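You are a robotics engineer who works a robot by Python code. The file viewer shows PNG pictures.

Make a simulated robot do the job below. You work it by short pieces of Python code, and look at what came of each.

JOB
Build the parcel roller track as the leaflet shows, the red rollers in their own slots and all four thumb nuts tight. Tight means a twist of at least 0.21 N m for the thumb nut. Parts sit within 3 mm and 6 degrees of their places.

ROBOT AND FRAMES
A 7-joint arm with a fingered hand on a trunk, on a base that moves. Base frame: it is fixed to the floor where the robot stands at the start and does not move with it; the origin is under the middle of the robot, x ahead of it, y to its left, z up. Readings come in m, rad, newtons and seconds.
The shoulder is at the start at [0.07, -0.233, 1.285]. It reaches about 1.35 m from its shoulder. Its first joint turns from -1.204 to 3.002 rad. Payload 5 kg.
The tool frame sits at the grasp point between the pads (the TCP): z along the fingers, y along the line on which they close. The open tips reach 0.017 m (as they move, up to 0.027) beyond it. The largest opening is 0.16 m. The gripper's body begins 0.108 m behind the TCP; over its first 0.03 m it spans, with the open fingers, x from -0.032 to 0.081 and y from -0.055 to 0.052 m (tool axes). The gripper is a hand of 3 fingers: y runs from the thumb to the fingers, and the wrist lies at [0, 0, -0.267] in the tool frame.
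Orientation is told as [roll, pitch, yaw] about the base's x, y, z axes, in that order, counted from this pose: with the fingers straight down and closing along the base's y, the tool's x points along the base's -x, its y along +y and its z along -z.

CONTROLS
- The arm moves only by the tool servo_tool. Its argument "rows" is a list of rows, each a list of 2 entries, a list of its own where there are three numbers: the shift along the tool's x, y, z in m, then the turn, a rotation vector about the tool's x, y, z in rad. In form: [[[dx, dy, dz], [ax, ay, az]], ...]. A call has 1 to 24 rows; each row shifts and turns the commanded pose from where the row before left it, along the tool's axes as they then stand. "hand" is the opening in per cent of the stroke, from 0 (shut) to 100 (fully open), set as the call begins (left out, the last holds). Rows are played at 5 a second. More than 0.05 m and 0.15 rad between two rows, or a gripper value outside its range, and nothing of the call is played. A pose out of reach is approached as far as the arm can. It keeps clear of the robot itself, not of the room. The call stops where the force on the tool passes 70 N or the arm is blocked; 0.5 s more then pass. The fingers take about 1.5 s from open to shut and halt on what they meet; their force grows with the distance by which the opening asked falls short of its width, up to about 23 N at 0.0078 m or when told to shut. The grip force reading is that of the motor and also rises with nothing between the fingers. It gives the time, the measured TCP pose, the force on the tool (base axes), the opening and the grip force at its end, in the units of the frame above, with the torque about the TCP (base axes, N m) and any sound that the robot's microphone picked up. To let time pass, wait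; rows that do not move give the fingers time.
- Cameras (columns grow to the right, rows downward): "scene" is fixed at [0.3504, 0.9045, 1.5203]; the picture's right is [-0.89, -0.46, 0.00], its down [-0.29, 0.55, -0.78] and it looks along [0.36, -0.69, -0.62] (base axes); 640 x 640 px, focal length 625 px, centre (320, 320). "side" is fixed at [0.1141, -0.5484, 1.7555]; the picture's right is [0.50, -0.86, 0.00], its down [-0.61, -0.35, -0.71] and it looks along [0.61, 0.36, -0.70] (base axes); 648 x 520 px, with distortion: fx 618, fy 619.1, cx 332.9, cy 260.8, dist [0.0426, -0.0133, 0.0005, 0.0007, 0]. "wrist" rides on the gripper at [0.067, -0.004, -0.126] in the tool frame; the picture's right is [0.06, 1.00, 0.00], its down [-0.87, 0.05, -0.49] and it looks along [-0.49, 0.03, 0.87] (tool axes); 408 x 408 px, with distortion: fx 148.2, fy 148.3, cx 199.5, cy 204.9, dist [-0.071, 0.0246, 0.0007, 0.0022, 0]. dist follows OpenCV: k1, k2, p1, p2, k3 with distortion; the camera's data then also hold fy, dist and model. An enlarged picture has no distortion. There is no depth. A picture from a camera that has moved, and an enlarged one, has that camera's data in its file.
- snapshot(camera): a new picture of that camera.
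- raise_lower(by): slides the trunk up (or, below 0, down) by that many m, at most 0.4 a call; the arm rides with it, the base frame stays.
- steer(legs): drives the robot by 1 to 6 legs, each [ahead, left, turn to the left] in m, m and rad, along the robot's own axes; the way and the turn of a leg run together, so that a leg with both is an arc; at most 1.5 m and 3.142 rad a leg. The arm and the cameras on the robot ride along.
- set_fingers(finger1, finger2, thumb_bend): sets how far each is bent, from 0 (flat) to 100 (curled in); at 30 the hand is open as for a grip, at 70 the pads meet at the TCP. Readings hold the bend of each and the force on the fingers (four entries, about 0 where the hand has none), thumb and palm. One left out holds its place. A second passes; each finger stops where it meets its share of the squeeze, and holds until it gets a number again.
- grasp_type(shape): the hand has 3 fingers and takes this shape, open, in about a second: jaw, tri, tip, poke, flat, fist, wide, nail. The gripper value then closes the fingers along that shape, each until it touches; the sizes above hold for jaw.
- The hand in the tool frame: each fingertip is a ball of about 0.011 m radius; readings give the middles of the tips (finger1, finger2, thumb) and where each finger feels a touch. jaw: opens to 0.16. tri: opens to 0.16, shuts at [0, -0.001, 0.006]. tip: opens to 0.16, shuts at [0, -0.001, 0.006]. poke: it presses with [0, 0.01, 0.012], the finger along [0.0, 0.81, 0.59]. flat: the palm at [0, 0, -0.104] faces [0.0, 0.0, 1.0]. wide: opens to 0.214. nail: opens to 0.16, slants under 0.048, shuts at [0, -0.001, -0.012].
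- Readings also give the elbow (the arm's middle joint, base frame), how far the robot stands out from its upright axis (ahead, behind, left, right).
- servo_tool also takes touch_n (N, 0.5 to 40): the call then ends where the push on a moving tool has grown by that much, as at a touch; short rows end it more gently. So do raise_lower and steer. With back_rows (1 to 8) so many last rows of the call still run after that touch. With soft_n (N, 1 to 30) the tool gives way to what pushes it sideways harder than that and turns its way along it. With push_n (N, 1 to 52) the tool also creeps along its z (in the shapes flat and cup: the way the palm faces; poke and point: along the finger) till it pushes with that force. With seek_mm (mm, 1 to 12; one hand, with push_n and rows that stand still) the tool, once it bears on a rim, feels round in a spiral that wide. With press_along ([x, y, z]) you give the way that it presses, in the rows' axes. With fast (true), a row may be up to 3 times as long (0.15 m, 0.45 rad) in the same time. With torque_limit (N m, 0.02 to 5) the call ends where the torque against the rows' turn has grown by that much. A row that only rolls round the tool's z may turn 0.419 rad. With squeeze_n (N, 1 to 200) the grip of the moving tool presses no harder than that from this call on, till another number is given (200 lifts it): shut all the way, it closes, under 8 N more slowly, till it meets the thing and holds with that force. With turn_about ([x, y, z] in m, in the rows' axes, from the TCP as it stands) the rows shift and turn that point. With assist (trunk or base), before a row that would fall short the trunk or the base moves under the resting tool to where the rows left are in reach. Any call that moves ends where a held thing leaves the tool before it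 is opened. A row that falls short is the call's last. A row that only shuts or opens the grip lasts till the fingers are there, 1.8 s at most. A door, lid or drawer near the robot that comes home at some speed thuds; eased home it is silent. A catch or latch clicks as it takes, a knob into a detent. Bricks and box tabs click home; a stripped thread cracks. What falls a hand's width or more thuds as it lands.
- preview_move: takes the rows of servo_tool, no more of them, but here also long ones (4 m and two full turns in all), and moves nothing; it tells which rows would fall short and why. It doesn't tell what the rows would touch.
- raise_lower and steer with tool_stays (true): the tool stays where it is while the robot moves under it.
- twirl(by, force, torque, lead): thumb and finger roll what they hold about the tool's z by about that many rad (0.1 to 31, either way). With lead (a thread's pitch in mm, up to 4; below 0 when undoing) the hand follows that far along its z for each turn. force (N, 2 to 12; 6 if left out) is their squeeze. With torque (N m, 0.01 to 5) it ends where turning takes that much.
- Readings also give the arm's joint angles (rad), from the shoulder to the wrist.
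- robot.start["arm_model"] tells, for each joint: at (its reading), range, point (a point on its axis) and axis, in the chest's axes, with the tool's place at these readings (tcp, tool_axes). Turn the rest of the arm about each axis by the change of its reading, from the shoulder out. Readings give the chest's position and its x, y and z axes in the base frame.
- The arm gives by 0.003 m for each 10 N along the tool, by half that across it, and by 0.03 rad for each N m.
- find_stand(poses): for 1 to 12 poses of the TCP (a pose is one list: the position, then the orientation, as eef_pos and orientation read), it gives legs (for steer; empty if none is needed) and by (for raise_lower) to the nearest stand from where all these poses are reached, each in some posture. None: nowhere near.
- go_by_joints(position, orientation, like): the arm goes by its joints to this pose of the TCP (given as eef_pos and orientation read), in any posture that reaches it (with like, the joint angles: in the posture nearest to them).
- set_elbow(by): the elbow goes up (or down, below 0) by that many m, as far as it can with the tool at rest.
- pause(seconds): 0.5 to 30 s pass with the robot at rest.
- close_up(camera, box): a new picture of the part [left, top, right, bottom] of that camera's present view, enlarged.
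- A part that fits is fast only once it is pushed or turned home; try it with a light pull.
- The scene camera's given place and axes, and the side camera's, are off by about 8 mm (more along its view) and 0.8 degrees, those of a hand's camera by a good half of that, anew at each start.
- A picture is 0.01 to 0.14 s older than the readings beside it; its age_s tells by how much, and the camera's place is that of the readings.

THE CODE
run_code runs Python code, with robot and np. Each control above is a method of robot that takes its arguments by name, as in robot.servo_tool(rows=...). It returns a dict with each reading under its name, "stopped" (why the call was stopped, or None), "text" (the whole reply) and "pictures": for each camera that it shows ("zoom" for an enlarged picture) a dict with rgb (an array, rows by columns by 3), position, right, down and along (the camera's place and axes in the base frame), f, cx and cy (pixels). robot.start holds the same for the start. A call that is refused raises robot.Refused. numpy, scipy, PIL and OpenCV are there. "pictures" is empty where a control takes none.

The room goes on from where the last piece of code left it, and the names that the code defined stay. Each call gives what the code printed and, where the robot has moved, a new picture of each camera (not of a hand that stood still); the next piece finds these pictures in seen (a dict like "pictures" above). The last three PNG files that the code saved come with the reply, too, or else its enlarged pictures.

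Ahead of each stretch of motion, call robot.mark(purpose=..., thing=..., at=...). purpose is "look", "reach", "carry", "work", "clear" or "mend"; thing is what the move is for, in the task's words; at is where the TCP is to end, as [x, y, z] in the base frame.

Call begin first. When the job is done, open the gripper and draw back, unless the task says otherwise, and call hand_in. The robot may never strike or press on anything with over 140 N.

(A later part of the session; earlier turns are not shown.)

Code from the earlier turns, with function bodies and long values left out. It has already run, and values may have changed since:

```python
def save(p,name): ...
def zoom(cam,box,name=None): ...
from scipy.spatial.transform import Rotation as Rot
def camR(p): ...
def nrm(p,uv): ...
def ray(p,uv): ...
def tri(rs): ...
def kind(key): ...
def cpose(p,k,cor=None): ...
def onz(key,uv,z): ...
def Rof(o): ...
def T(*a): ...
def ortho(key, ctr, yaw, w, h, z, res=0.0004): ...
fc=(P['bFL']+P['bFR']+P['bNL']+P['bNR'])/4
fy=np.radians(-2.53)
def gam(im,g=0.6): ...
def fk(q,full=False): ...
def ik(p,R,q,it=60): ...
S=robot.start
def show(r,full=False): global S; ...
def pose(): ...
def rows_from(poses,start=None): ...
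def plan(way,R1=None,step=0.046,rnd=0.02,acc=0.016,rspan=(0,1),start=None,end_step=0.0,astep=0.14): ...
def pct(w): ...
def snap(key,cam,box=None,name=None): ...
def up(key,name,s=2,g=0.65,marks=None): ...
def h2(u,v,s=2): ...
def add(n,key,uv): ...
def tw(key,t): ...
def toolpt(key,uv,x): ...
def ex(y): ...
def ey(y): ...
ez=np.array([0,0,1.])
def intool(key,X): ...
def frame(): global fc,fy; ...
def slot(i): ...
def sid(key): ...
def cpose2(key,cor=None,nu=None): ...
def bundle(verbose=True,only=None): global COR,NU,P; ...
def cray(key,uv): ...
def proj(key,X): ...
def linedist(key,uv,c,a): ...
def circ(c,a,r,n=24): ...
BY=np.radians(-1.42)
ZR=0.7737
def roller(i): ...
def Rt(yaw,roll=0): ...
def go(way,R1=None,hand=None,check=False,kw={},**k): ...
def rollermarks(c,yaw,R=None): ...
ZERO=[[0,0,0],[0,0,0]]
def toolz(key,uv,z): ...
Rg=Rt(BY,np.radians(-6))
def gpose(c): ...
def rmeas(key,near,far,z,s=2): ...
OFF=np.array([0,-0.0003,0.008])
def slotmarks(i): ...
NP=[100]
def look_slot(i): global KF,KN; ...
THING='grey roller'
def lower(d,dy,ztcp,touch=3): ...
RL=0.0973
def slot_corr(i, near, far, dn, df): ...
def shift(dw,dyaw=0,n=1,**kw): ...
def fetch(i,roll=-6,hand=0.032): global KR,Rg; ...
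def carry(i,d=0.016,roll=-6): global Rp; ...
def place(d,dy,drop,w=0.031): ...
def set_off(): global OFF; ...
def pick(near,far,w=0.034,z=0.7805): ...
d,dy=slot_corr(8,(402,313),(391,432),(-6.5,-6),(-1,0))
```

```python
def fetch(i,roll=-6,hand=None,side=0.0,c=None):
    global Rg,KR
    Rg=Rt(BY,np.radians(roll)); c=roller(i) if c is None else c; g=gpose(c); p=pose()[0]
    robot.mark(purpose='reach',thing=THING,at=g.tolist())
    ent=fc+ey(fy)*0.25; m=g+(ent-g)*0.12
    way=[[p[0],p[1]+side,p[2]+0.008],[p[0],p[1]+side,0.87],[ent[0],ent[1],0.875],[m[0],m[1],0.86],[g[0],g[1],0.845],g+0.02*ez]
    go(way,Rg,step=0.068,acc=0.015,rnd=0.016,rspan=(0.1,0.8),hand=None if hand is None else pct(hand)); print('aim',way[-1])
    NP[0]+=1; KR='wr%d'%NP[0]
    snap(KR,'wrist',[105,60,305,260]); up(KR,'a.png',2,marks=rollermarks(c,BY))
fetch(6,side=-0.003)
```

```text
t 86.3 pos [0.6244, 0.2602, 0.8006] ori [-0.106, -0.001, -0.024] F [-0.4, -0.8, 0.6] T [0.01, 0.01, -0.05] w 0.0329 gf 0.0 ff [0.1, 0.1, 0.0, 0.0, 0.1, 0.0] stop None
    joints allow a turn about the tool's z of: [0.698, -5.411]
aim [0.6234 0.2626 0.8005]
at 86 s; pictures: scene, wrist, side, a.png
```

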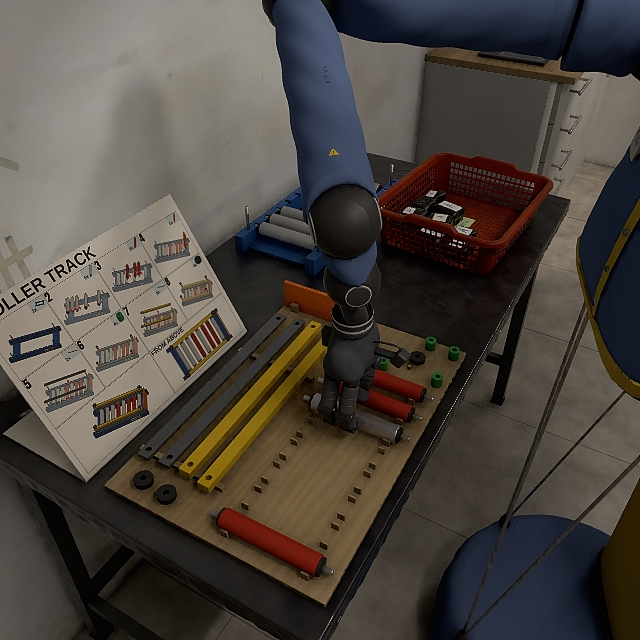

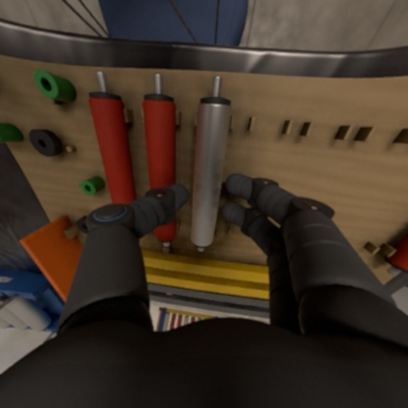

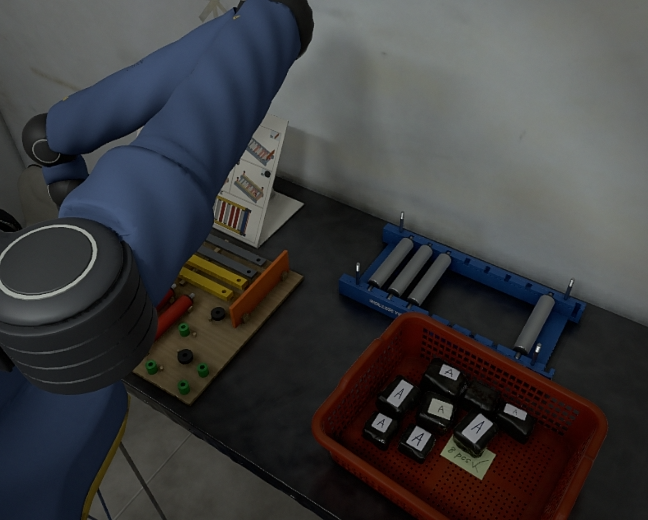

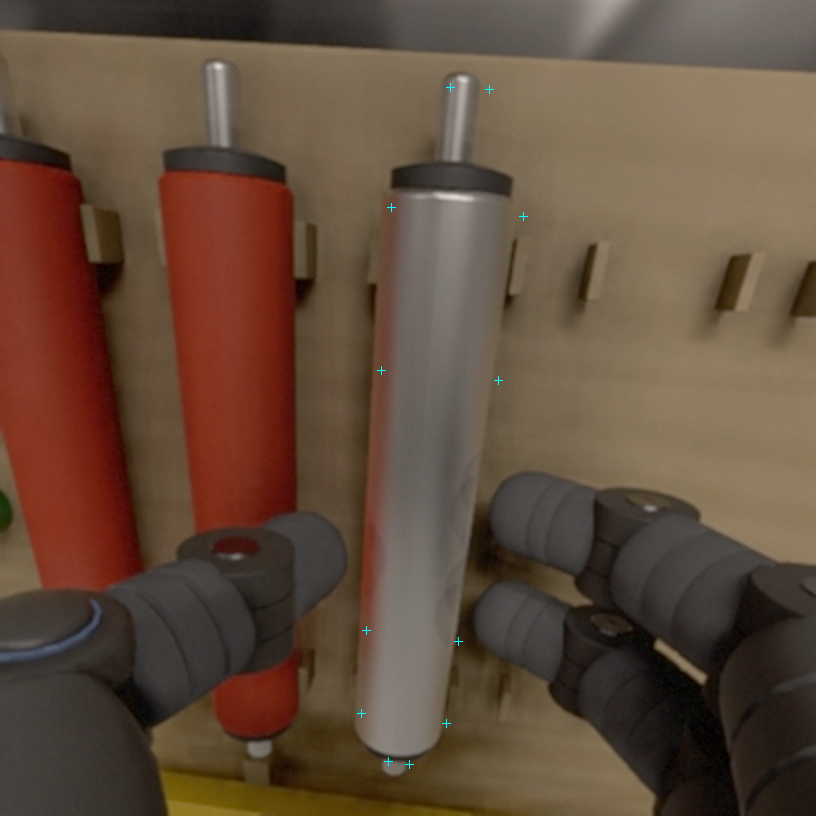

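```python
if pick((461,72),(394,775)): carry(5); look_slot(5)
```

```text
c [0.6221 0.2591 0.7737] -1.19613174147236 0.19867745545001064
t 87.4 pos [0.6225, 0.2648, 0.7798] ori [-0.107, 0.001, -0.024] F [0.5, -0.6, 1.2] T [0.01, -0.01, 0.01] w 0.0333 gf 0.1 ff [0.1, 0.5, 0.0, 0.1, 0.4, 0.0] stop None
    touch: [-, [-0.0149, 0.0262, 0.0183], [0.0004, -0.0179, 0.0073]] | joints allow a turn about the tool's z of: [0.698, -5.411]
t 88.5 pos [0.623, 0.2634, 0.7797] ori [-0.106, -0.002, -0.024] F [-0.6, -2.5, 0.7] T [-0.03, 0.04, 0.03] w 0.025 gf 12.1 ff [4.6, 4.6, 0.0, 0.1, 11.9, 0.0] stop None
    mean force: [0.02, -1.36, 0.25] | touch: [[0.0143, 0.0128, 0.0052], [-0.0152, 0.0141, 0.0046], [0.0006, -0.0161, 0.0052]] | joints allow a turn about the tool's z of: [0.698, -5.411]
grip ok True
OFF [ 0.     -0.0021  0.0065]
t 93.2 pos [0.9856, -0.3565, 0.8146] ori [-0.1, 0.006, -0.058] F [-0.3, -0.1, -2.2] T [0.05, 0.0, -0.02] w 0.0252 gf 12.3 ff [5.7, 5.5, 0.0, 0.0, 10.7, 0.1] stop None
    touch: [[0.0149, 0.0141, 0.0051], [-0.014, 0.0142, 0.0056], [-0.0005, -0.0167, 0.0062]] | joints allow a turn about the tool's z of: [2.094, -3.84]
aim [ 0.9893 -0.3551  0.8142] [1.834, 1.203, -2.225, 1.717, -1.234, -0.035, 0.853]
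at 93 s; pictures: scene, wrist, side, a.png, b.png
```

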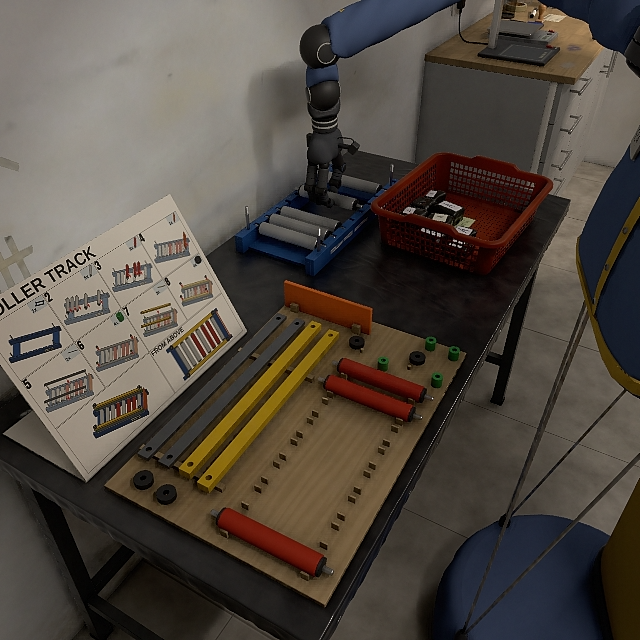

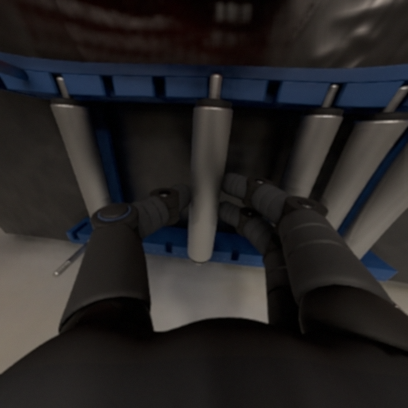

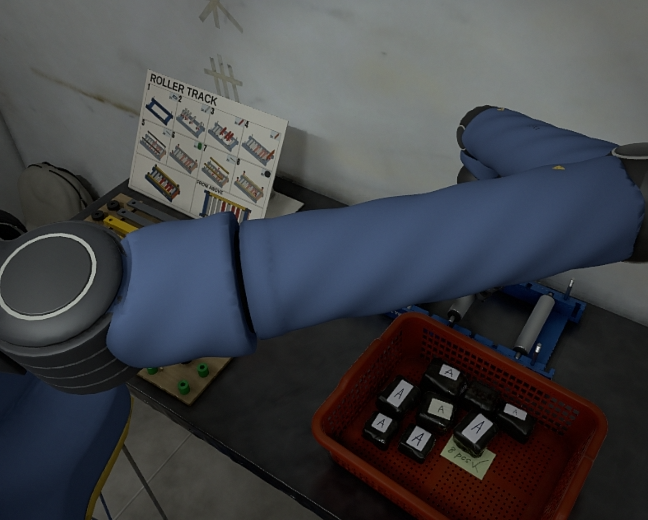

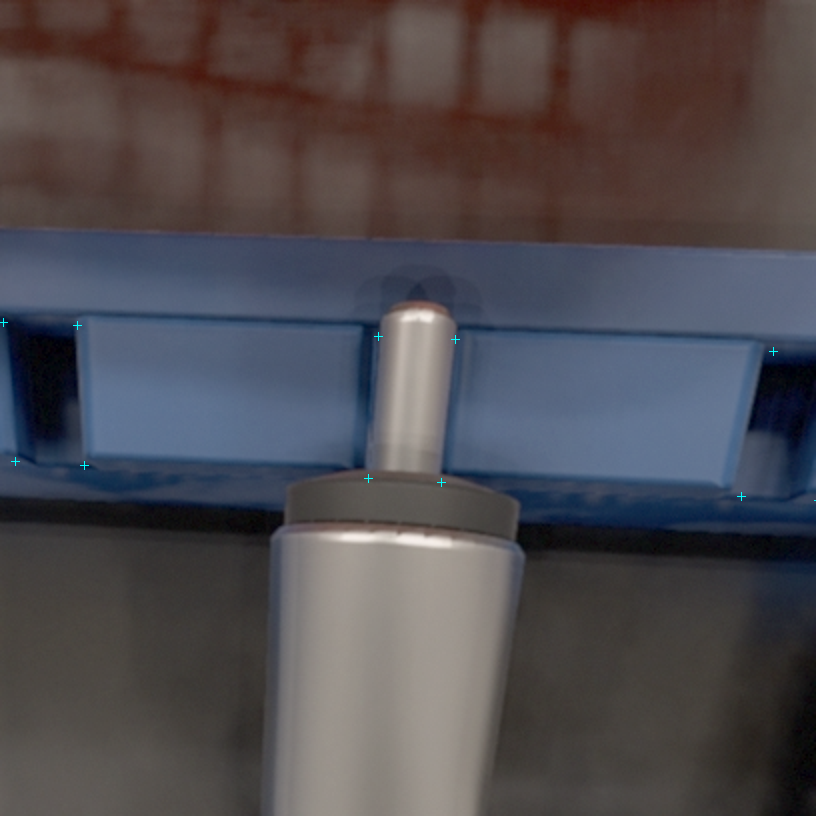

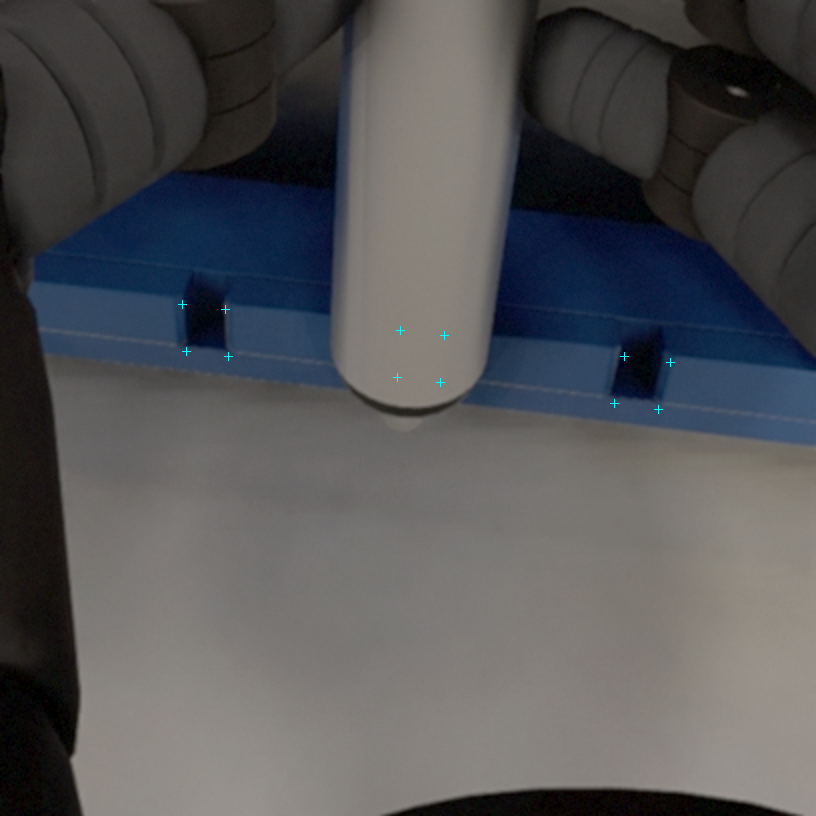

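```python
d,dy=slot_corr(5,(420,301),(402,432),(-3,-12),(-1,-8))
ok=place(d,dy,0.002,w=0.034)
```

```text
frame off [-1.3176 -0.3869 -0.9312  0.614 ] in hand [-1.8691  0.8492 -0.5126] 0.004015387384430477 d [ -0.4892   0.2593 -17.7145] dyaw 0.0128408600908761
tcp to [ 0.9851 -0.3562  0.7989]
t 94.5 pos [0.9848, -0.3552, 0.7983] ori [-0.101, 0.006, -0.049] F [0.1, -1.0, -2.4] T [0.0, 0.01, -0.01] w 0.0252 gf 12.0 ff [5.3, 5.7, 0.0, 0.0, 11.0, 0.0] stop None
    touch: [[0.0145, 0.0141, 0.0049], [-0.0149, 0.0137, 0.0053], [0.0002, -0.0156, 0.0055]] | joints allow a turn about the tool's z of: [2.094, -3.84]
t 95.8 pos [0.9857, -0.356, 0.7986] ori [-0.101, 0.005, -0.049] F [0.0, -0.2, 0.0] T [-0.02, -0.02, -0.02] w 0.0347 gf 0.1 ff [0.0, 0.0, 0.0, 0.0, 0.0, 0.0] stop None
    mean force: [0.07, -0.1, -0.89] | joints allow a turn about the tool's z of: [2.094, -3.84]
at 96 s; pictures: scene, wrist, side, c.png
```

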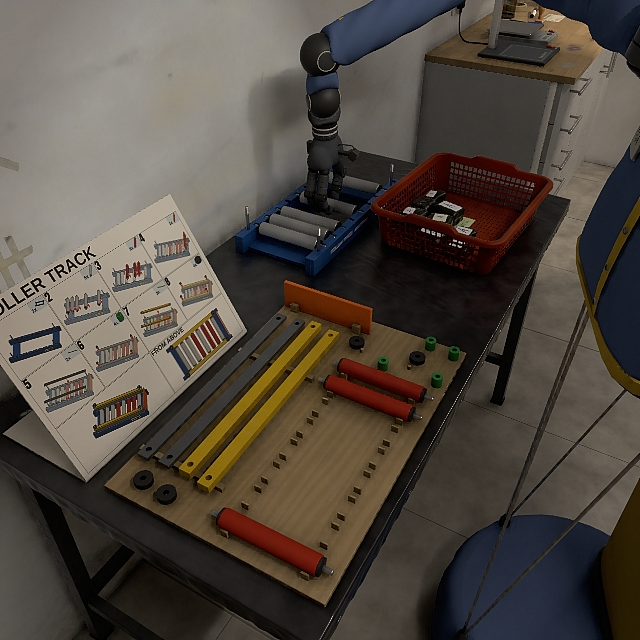

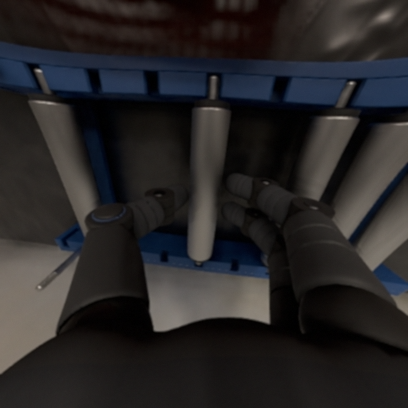

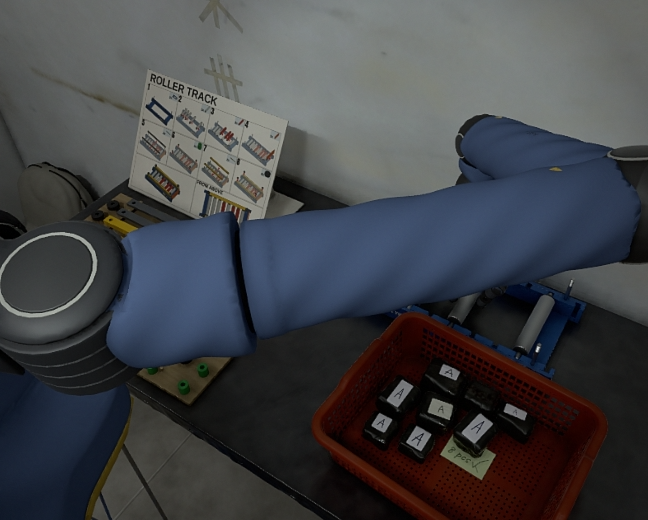

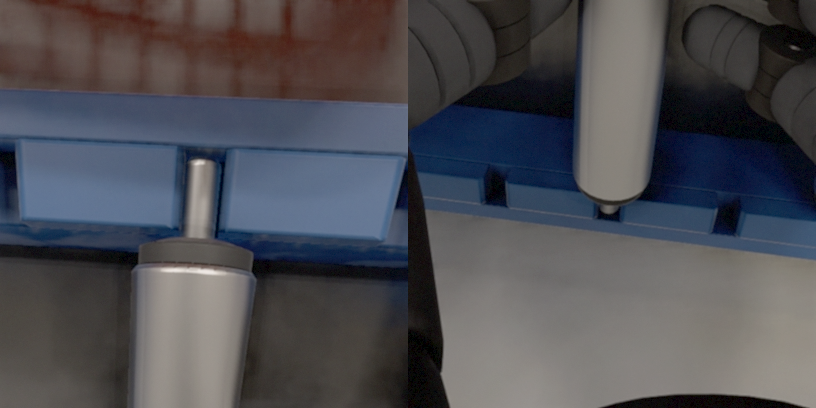

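```python
THING='red roller'; fetch(7,side=-0.002)
```

```text
t 100.3 pos [0.6187, 0.2112, 0.7973] ori [-0.103, -0.001, -0.023] F [-1.5, -0.5, -0.1] T [0.0, 0.0, 0.01] w 0.0341 gf 0.1 ff [0.1, 0.1, 0.0, 0.0, 0.1, 0.0] stop None
    joints allow a turn about the tool's z of: [0.698, -5.411]
aim [0.6219 0.2109 0.8005]
at 100 s; pictures: scene, wrist, side, a.png
```

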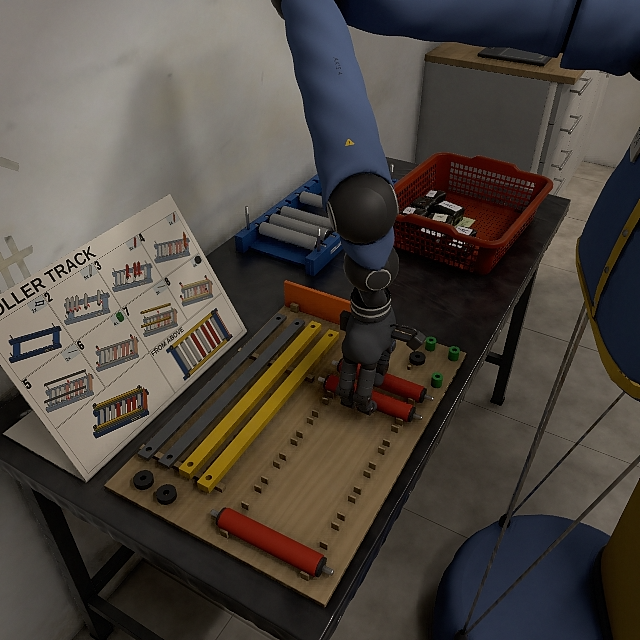

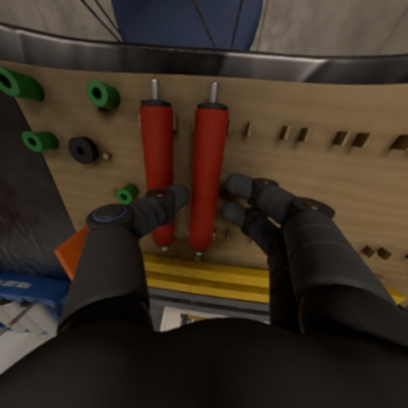

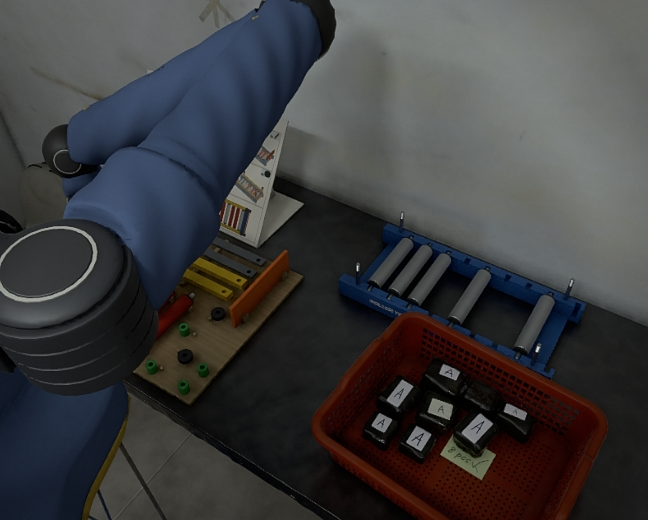

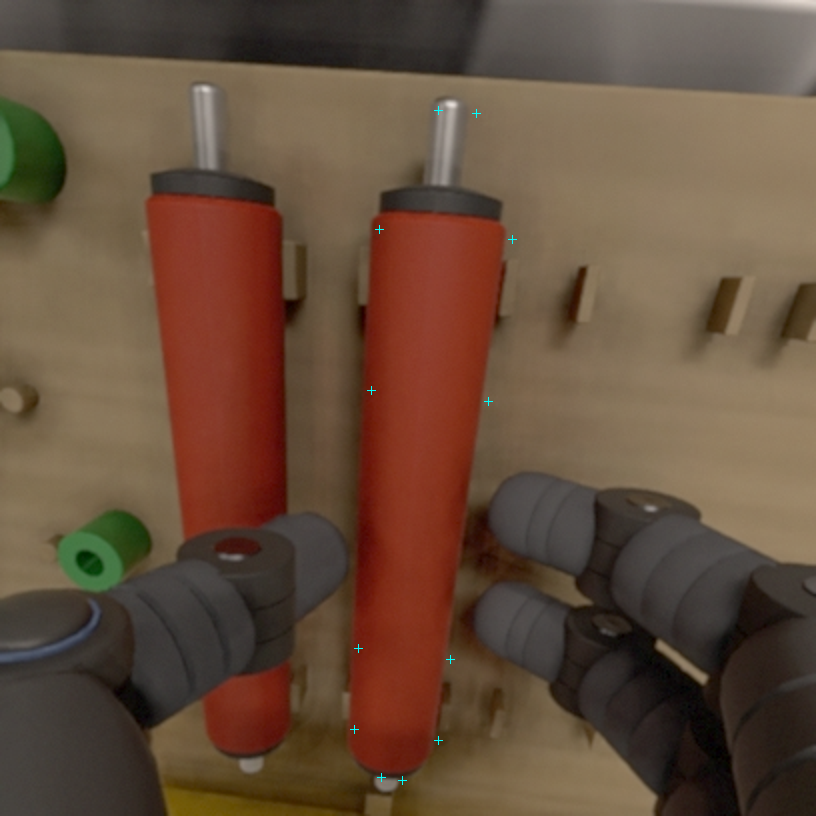

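```python
if pick((449,97),(386,792)): carry(7,d=0.02); look_slot(7)
```

```text
c [0.6208 0.2075 0.7737] -1.296185248632075 0.19893428579857517
t 101.6 pos [0.6234, 0.2102, 0.7815] ori [-0.105, -0.001, -0.025] F [-1.0, 1.9, 0.9] T [-0.07, 0.01, -0.01] w 0.033 gf 0.1 ff [0.0, 0.0, 0.0, 0.1, 2.8, 0.0] stop None
    touch: [-, -, [-0.0004, -0.0389, 0.0051]] | joints allow a turn about the tool's z of: [0.698, -5.411]
t 102.7 pos [0.6232, 0.2081, 0.7804] ori [-0.105, -0.001, -0.023] F [-0.1, -1.0, 0.6] T [-0.01, 0.02, 0.02] w 0.026 gf 12.3 ff [4.6, 4.8, 0.0, 0.0, 10.0, 0.1] stop None
    mean force: [-0.06, 0.3, 0.54] | touch: [[0.0153, 0.0148, 0.0055], [-0.0149, 0.015, 0.0046], [0.0002, -0.0147, 0.0047]] | joints allow a turn about the tool's z of: [0.698, -5.411]
grip ok True
OFF [ 0.     -0.0001  0.0065]
t 107.6 pos [0.9827, -0.4483, 0.8216] ori [-0.107, 0.002, -0.056] F [0.9, -0.2, -3.2] T [0.02, 0.01, -0.03] w 0.026 gf 12.0 ff [5.2, 5.3, 0.0, 0.0, 10.2, 0.0] stop None
    touch: [[0.015, 0.0159, 0.0055], [-0.0149, 0.0147, 0.005], [0.0, -0.014, 0.005]] | joints allow a turn about the tool's z of: [2.269, -3.665]
aim [ 0.9854 -0.4489  0.8185] [1.892, 1.312, -2.244, 1.655, -1.269, -0.038, 0.682]
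at 108 s; pictures: scene, wrist, side, a.png, b.png
```

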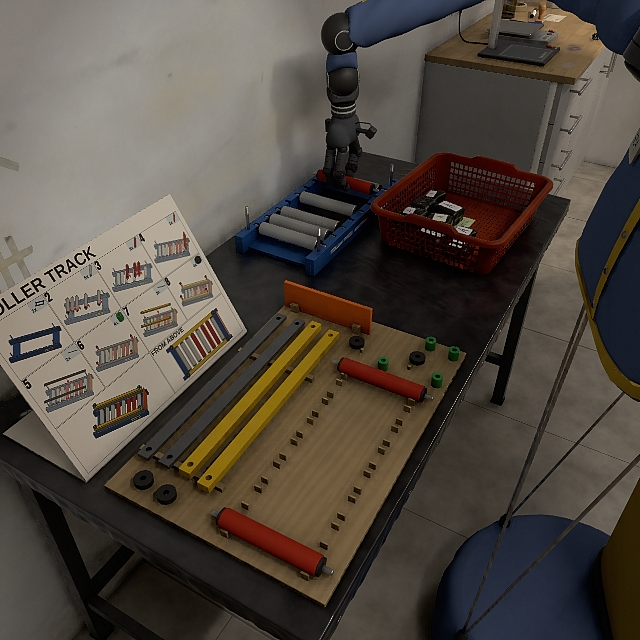

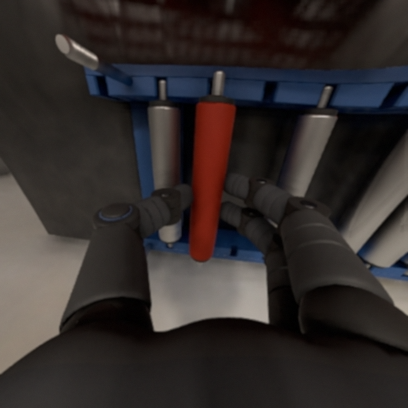

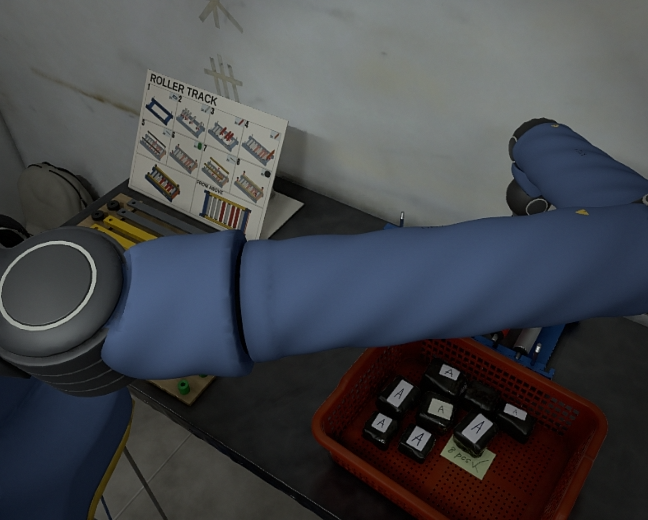

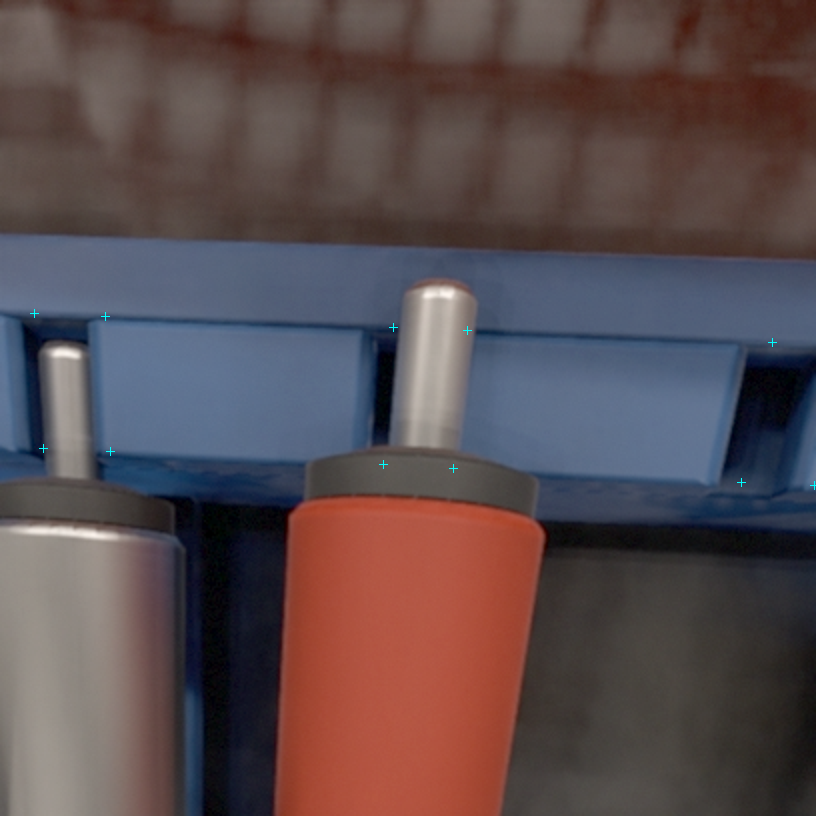

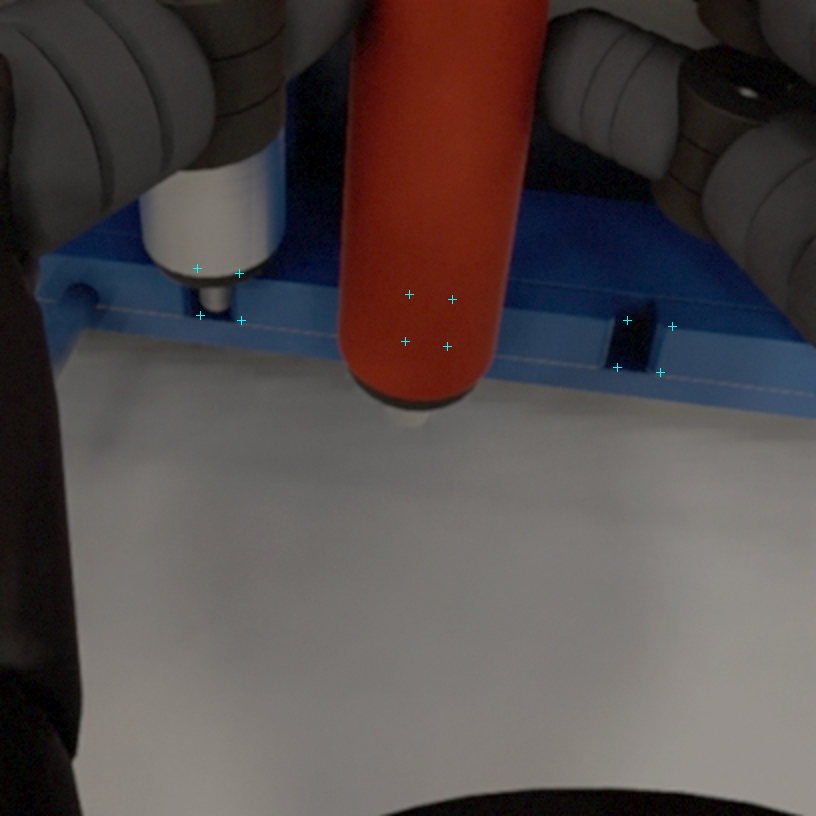

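```python
d,dy=slot_corr(7,(441,279),(407,427),(-19,1),(-10.5,0))
ok=place(d,dy,0.0135)
```

```text
frame off [ 0.1085 -2.314   0.1738  0.2634] in hand [-1.751  -0.9015 -1.4061] -0.0009765482359094019 d [  0.07    -2.0421 -24.4867] dyaw 0.015482132993396817
tcp to [ 0.9828 -0.4503  0.8106]
t 108.7 pos [0.9841, -0.4488, 0.8098] ori [-0.106, 0.003, -0.048] F [-0.4, 0.5, -2.1] T [0.03, 0.02, -0.01] w 0.026 gf 12.0 ff [5.2, 5.3, 0.1, 0.1, 10.0, 0.0] stop None
    touch: [[0.0149, 0.0152, 0.005], [-0.0148, 0.0153, 0.005], [0.0001, -0.0139, 0.0045]] | joints allow a turn about the tool's z of: [2.269, -3.665]
t 109.7 pos [0.9837, -0.4483, 0.8105] ori [-0.105, 0.002, -0.048] F [-0.2, -0.1, -0.4] T [0.0, 0.0, -0.02] w 0.0302 gf 0.1 ff [0.0, 0.0, 0.1, 0.0, 0.1, 0.1] stop None
    mean force: [0.0, -0.09, -1.13] | joints allow a turn about the tool's z of: [2.269, -3.665]
at 110 s; pictures: scene, wrist, side, c.png
```

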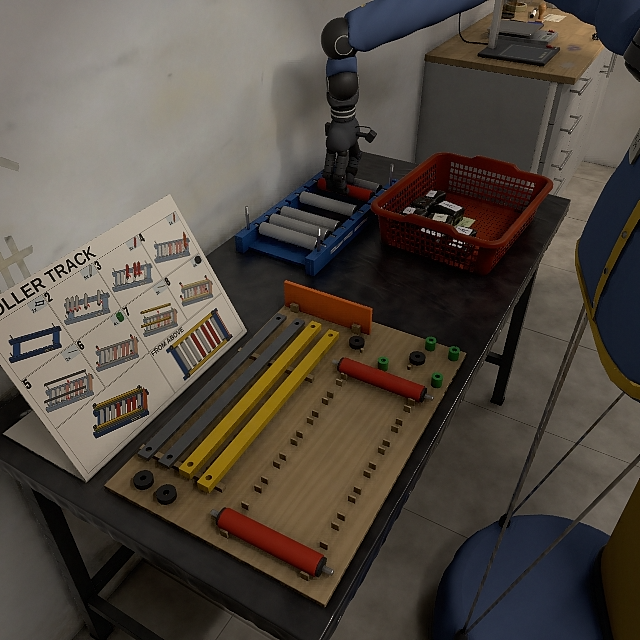

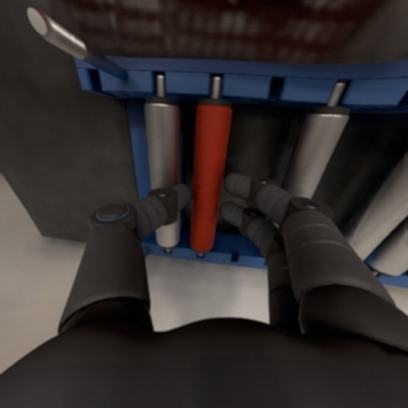

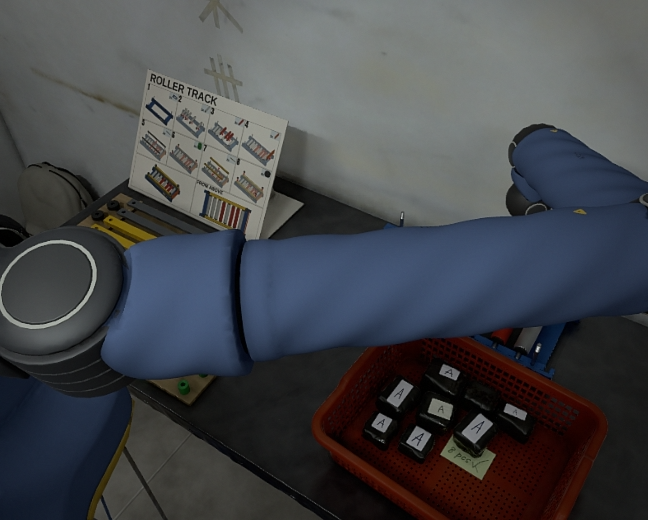

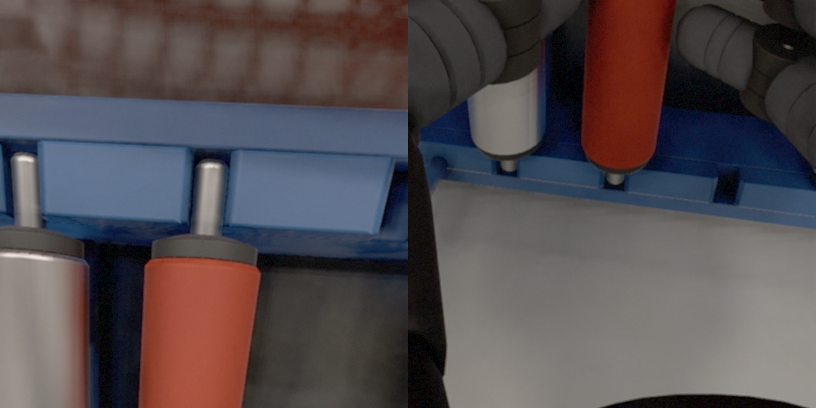

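```python
fetch(8,hand=0.034,c=roller(8)+np.array([-0.001,-0.0015,0]))
```

```text
t 113.4 pos [0.6169, 0.155, 0.7982] ori [-0.112, -0.005, -0.024] F [0.2, -0.8, -0.4] T [-0.02, 0.01, 0.02] w 0.0335 gf 0.0 ff [0.1, 0.0, 0.0, 0.0, 0.1, 0.0] stop None
    joints allow a turn about the tool's z of: [0.698, -5.236]
aim [0.6197 0.1575 0.8005]
at 113 s; pictures: scene, wrist, side, a.png
```

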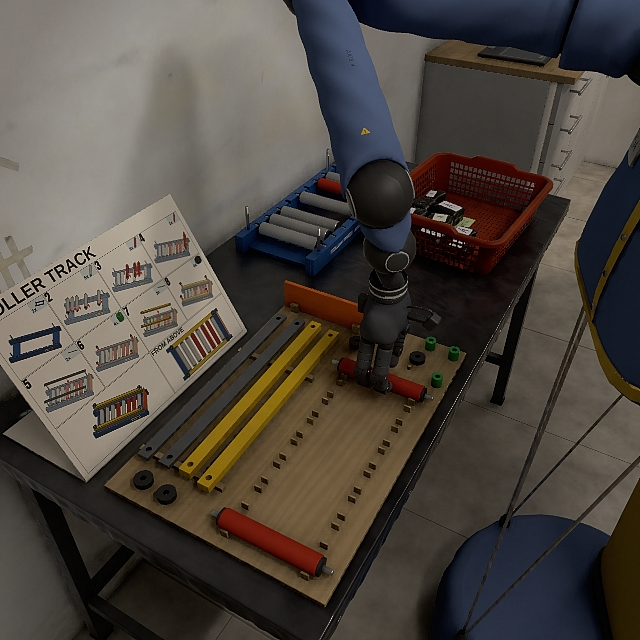

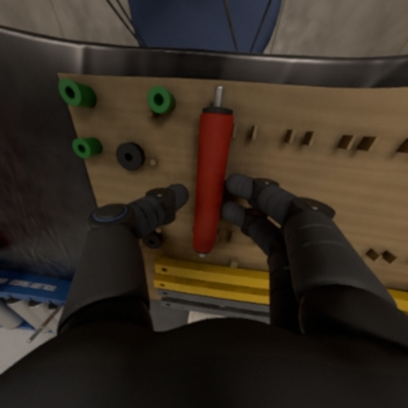

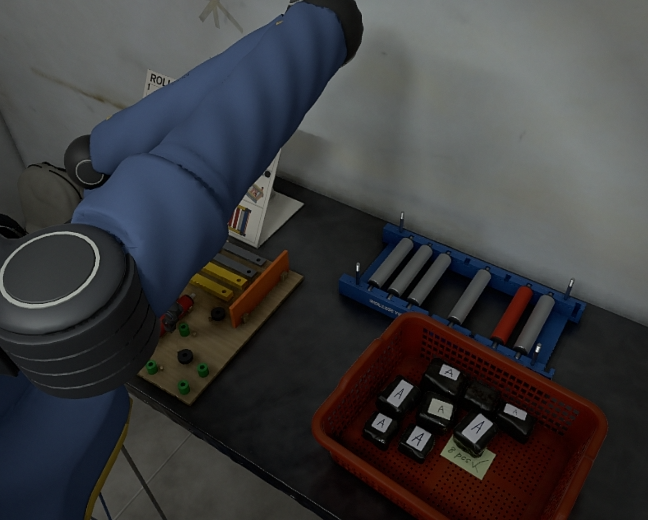

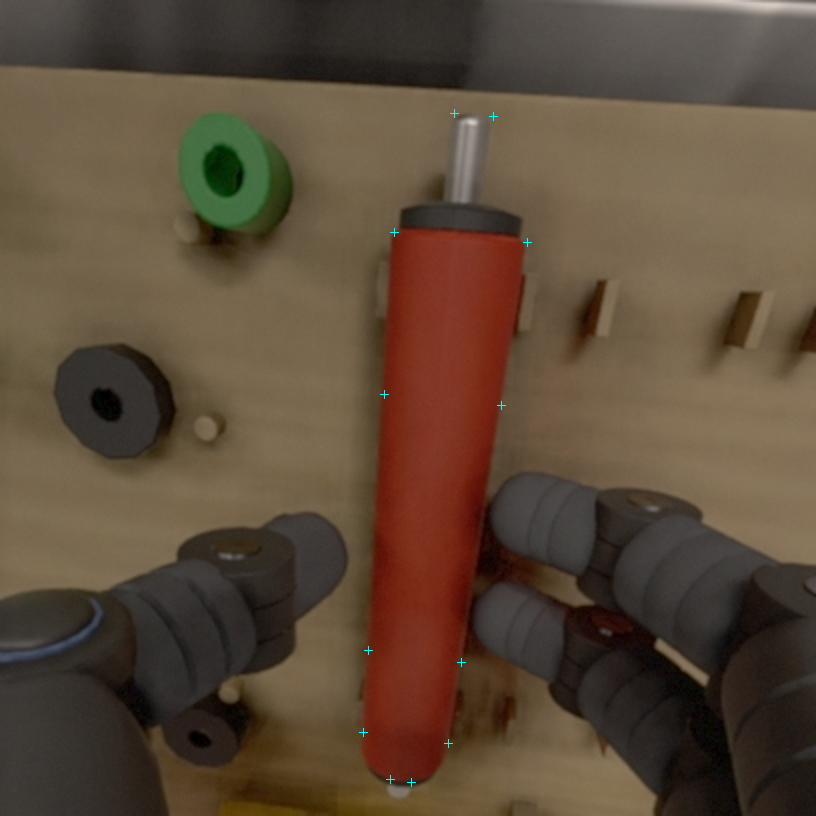

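```python
snap('w_sm1','wrist',[45,65,185,205]); snap('w_sm2','wrist',[125,215,255,335])
if pick((471,115),(398,798)): carry(6,d=0.024,roll=1); look_slot(6)
```

```text
c [0.6209 0.1553 0.7737] -1.3472869917768506 0.1985860331368212
t 115.0 pos [0.6208, 0.1583, 0.7798] ori [-0.1, 0.002, -0.022] F [0.0, 0.0, 0.9] T [0.0, -0.02, 0.02] w 0.0335 gf 0.0 ff [0.0, 0.3, 0.0, 0.0, 0.1, 0.0] stop None
    joints allow a turn about the tool's z of: [0.698, -5.236]
t 116.2 pos [0.6193, 0.1573, 0.779] ori [-0.104, 0.002, -0.023] F [0.0, -0.8, -0.1] T [0.03, 0.01, 0.01] w 0.0268 gf 11.9 ff [5.0, 4.8, 0.0, 0.0, 10.0, 0.0] stop None
    mean force: [0.38, -0.08, 0.76] | touch: [[0.0153, 0.0142, 0.0046], [-0.0151, 0.0144, 0.0052], [-0.0003, -0.0152, 0.0065]] | joints allow a turn about the tool's z of: [0.698, -5.236]
grip ok True
OFF [ 0.     -0.0005  0.0065]
t 121.0 pos [0.9898, -0.3988, 0.8214] ori [0.025, 0.005, -0.05] F [-0.1, -0.2, -2.5] T [0.0, 0.03, -0.02] w 0.0262 gf 12.4 ff [5.1, 4.9, 0.1, 0.1, 9.8, 0.1] stop None
    touch: [[0.015, 0.0147, 0.005], [-0.0152, 0.0148, 0.0048], [0.0003, -0.0154, 0.0056]] | joints allow a turn about the tool's z of: [2.269, -3.665]
aim [ 0.9873 -0.4034  0.8225] [1.845, 1.318, -2.171, 1.663, -1.218, 0.051, 0.686]
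at 121 s; pictures: scene, wrist, side, a.png, b.png
```

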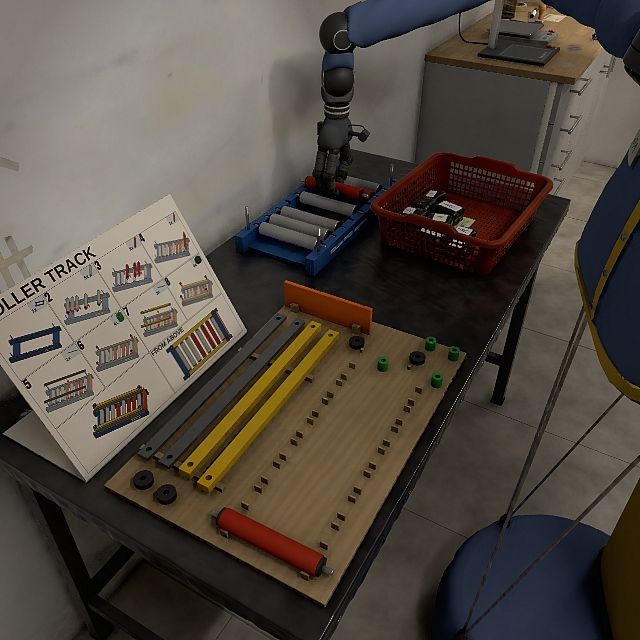

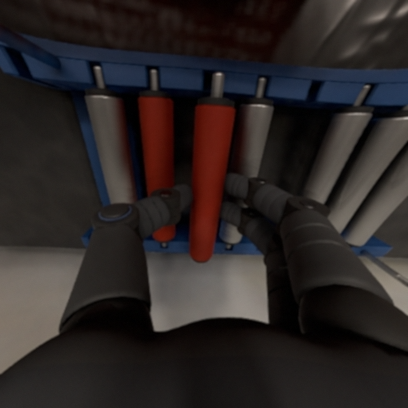

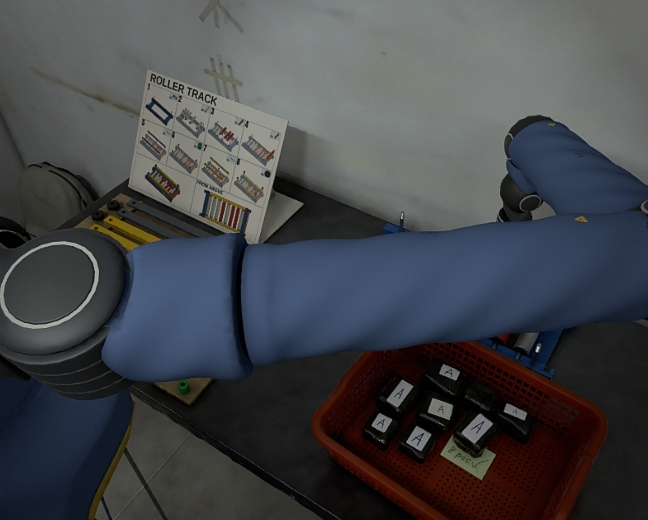

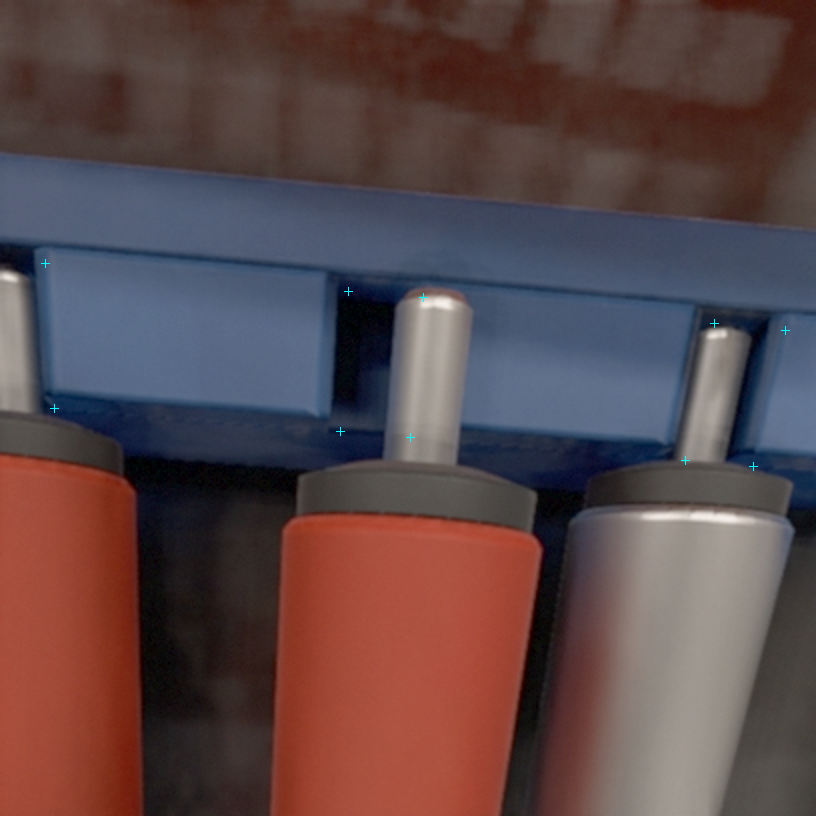

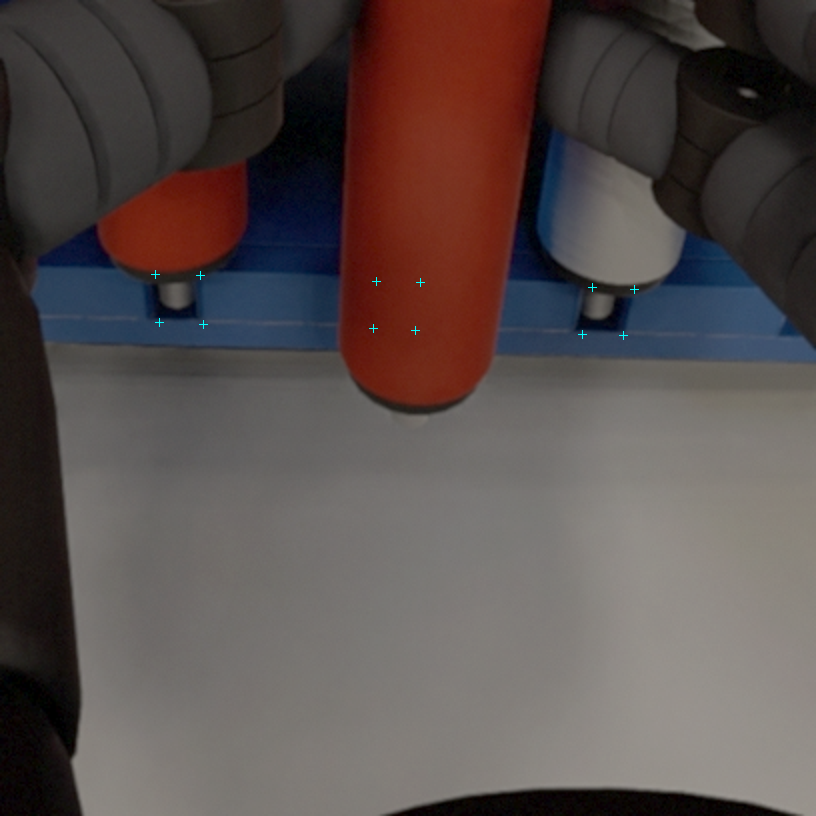

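```python
d,dy=slot_corr(6,(435,288),(409,428),(-11,-19),(-5,-4))
def lineup(d,dy,drop):
    p,R=pose(); R2=Rot.from_euler('z',dy).as_matrix()@R
    e=p+d+drop*ez; m=e.copy(); m[2]=p[2]-0.2*(p[2]-e[2]); print('tcp to',e)
    return go([m,e],R2,step=0.005,acc=0.003,rnd=0.001,rspan=(0,0.45),kw=dict(touch_n=4))
lineup(d,dy,0.0155); look_slot(6)
```

```text
frame off [-1.6043 -1.2908  0.377   1.8672] in hand [-0.3861 -1.4104 -2.018 ] 0.0042162855004874095 d [ -5.443   -4.3833 -24.5166] dyaw 0.0058931076705626894
tcp to [ 0.9844 -0.4032  0.8124]
t 122.2 pos [0.9843, -0.4056, 0.8125] ori [0.025, 0.005, -0.05] F [-0.2, -0.3, -2.8] T [-0.04, 0.01, 0.0] w 0.0251 gf 12.1 ff [5.3, 5.2, 0.0, 0.1, 10.9, 0.1] stop None
    touch: [[0.015, 0.0151, 0.0056], [-0.0145, 0.0153, 0.0045], [0.0006, -0.0157, 0.0064]] | joints allow a turn about the tool's z of: [2.269, -3.665]
at 122 s; pictures: scene, wrist, side, a.png, b.png
```

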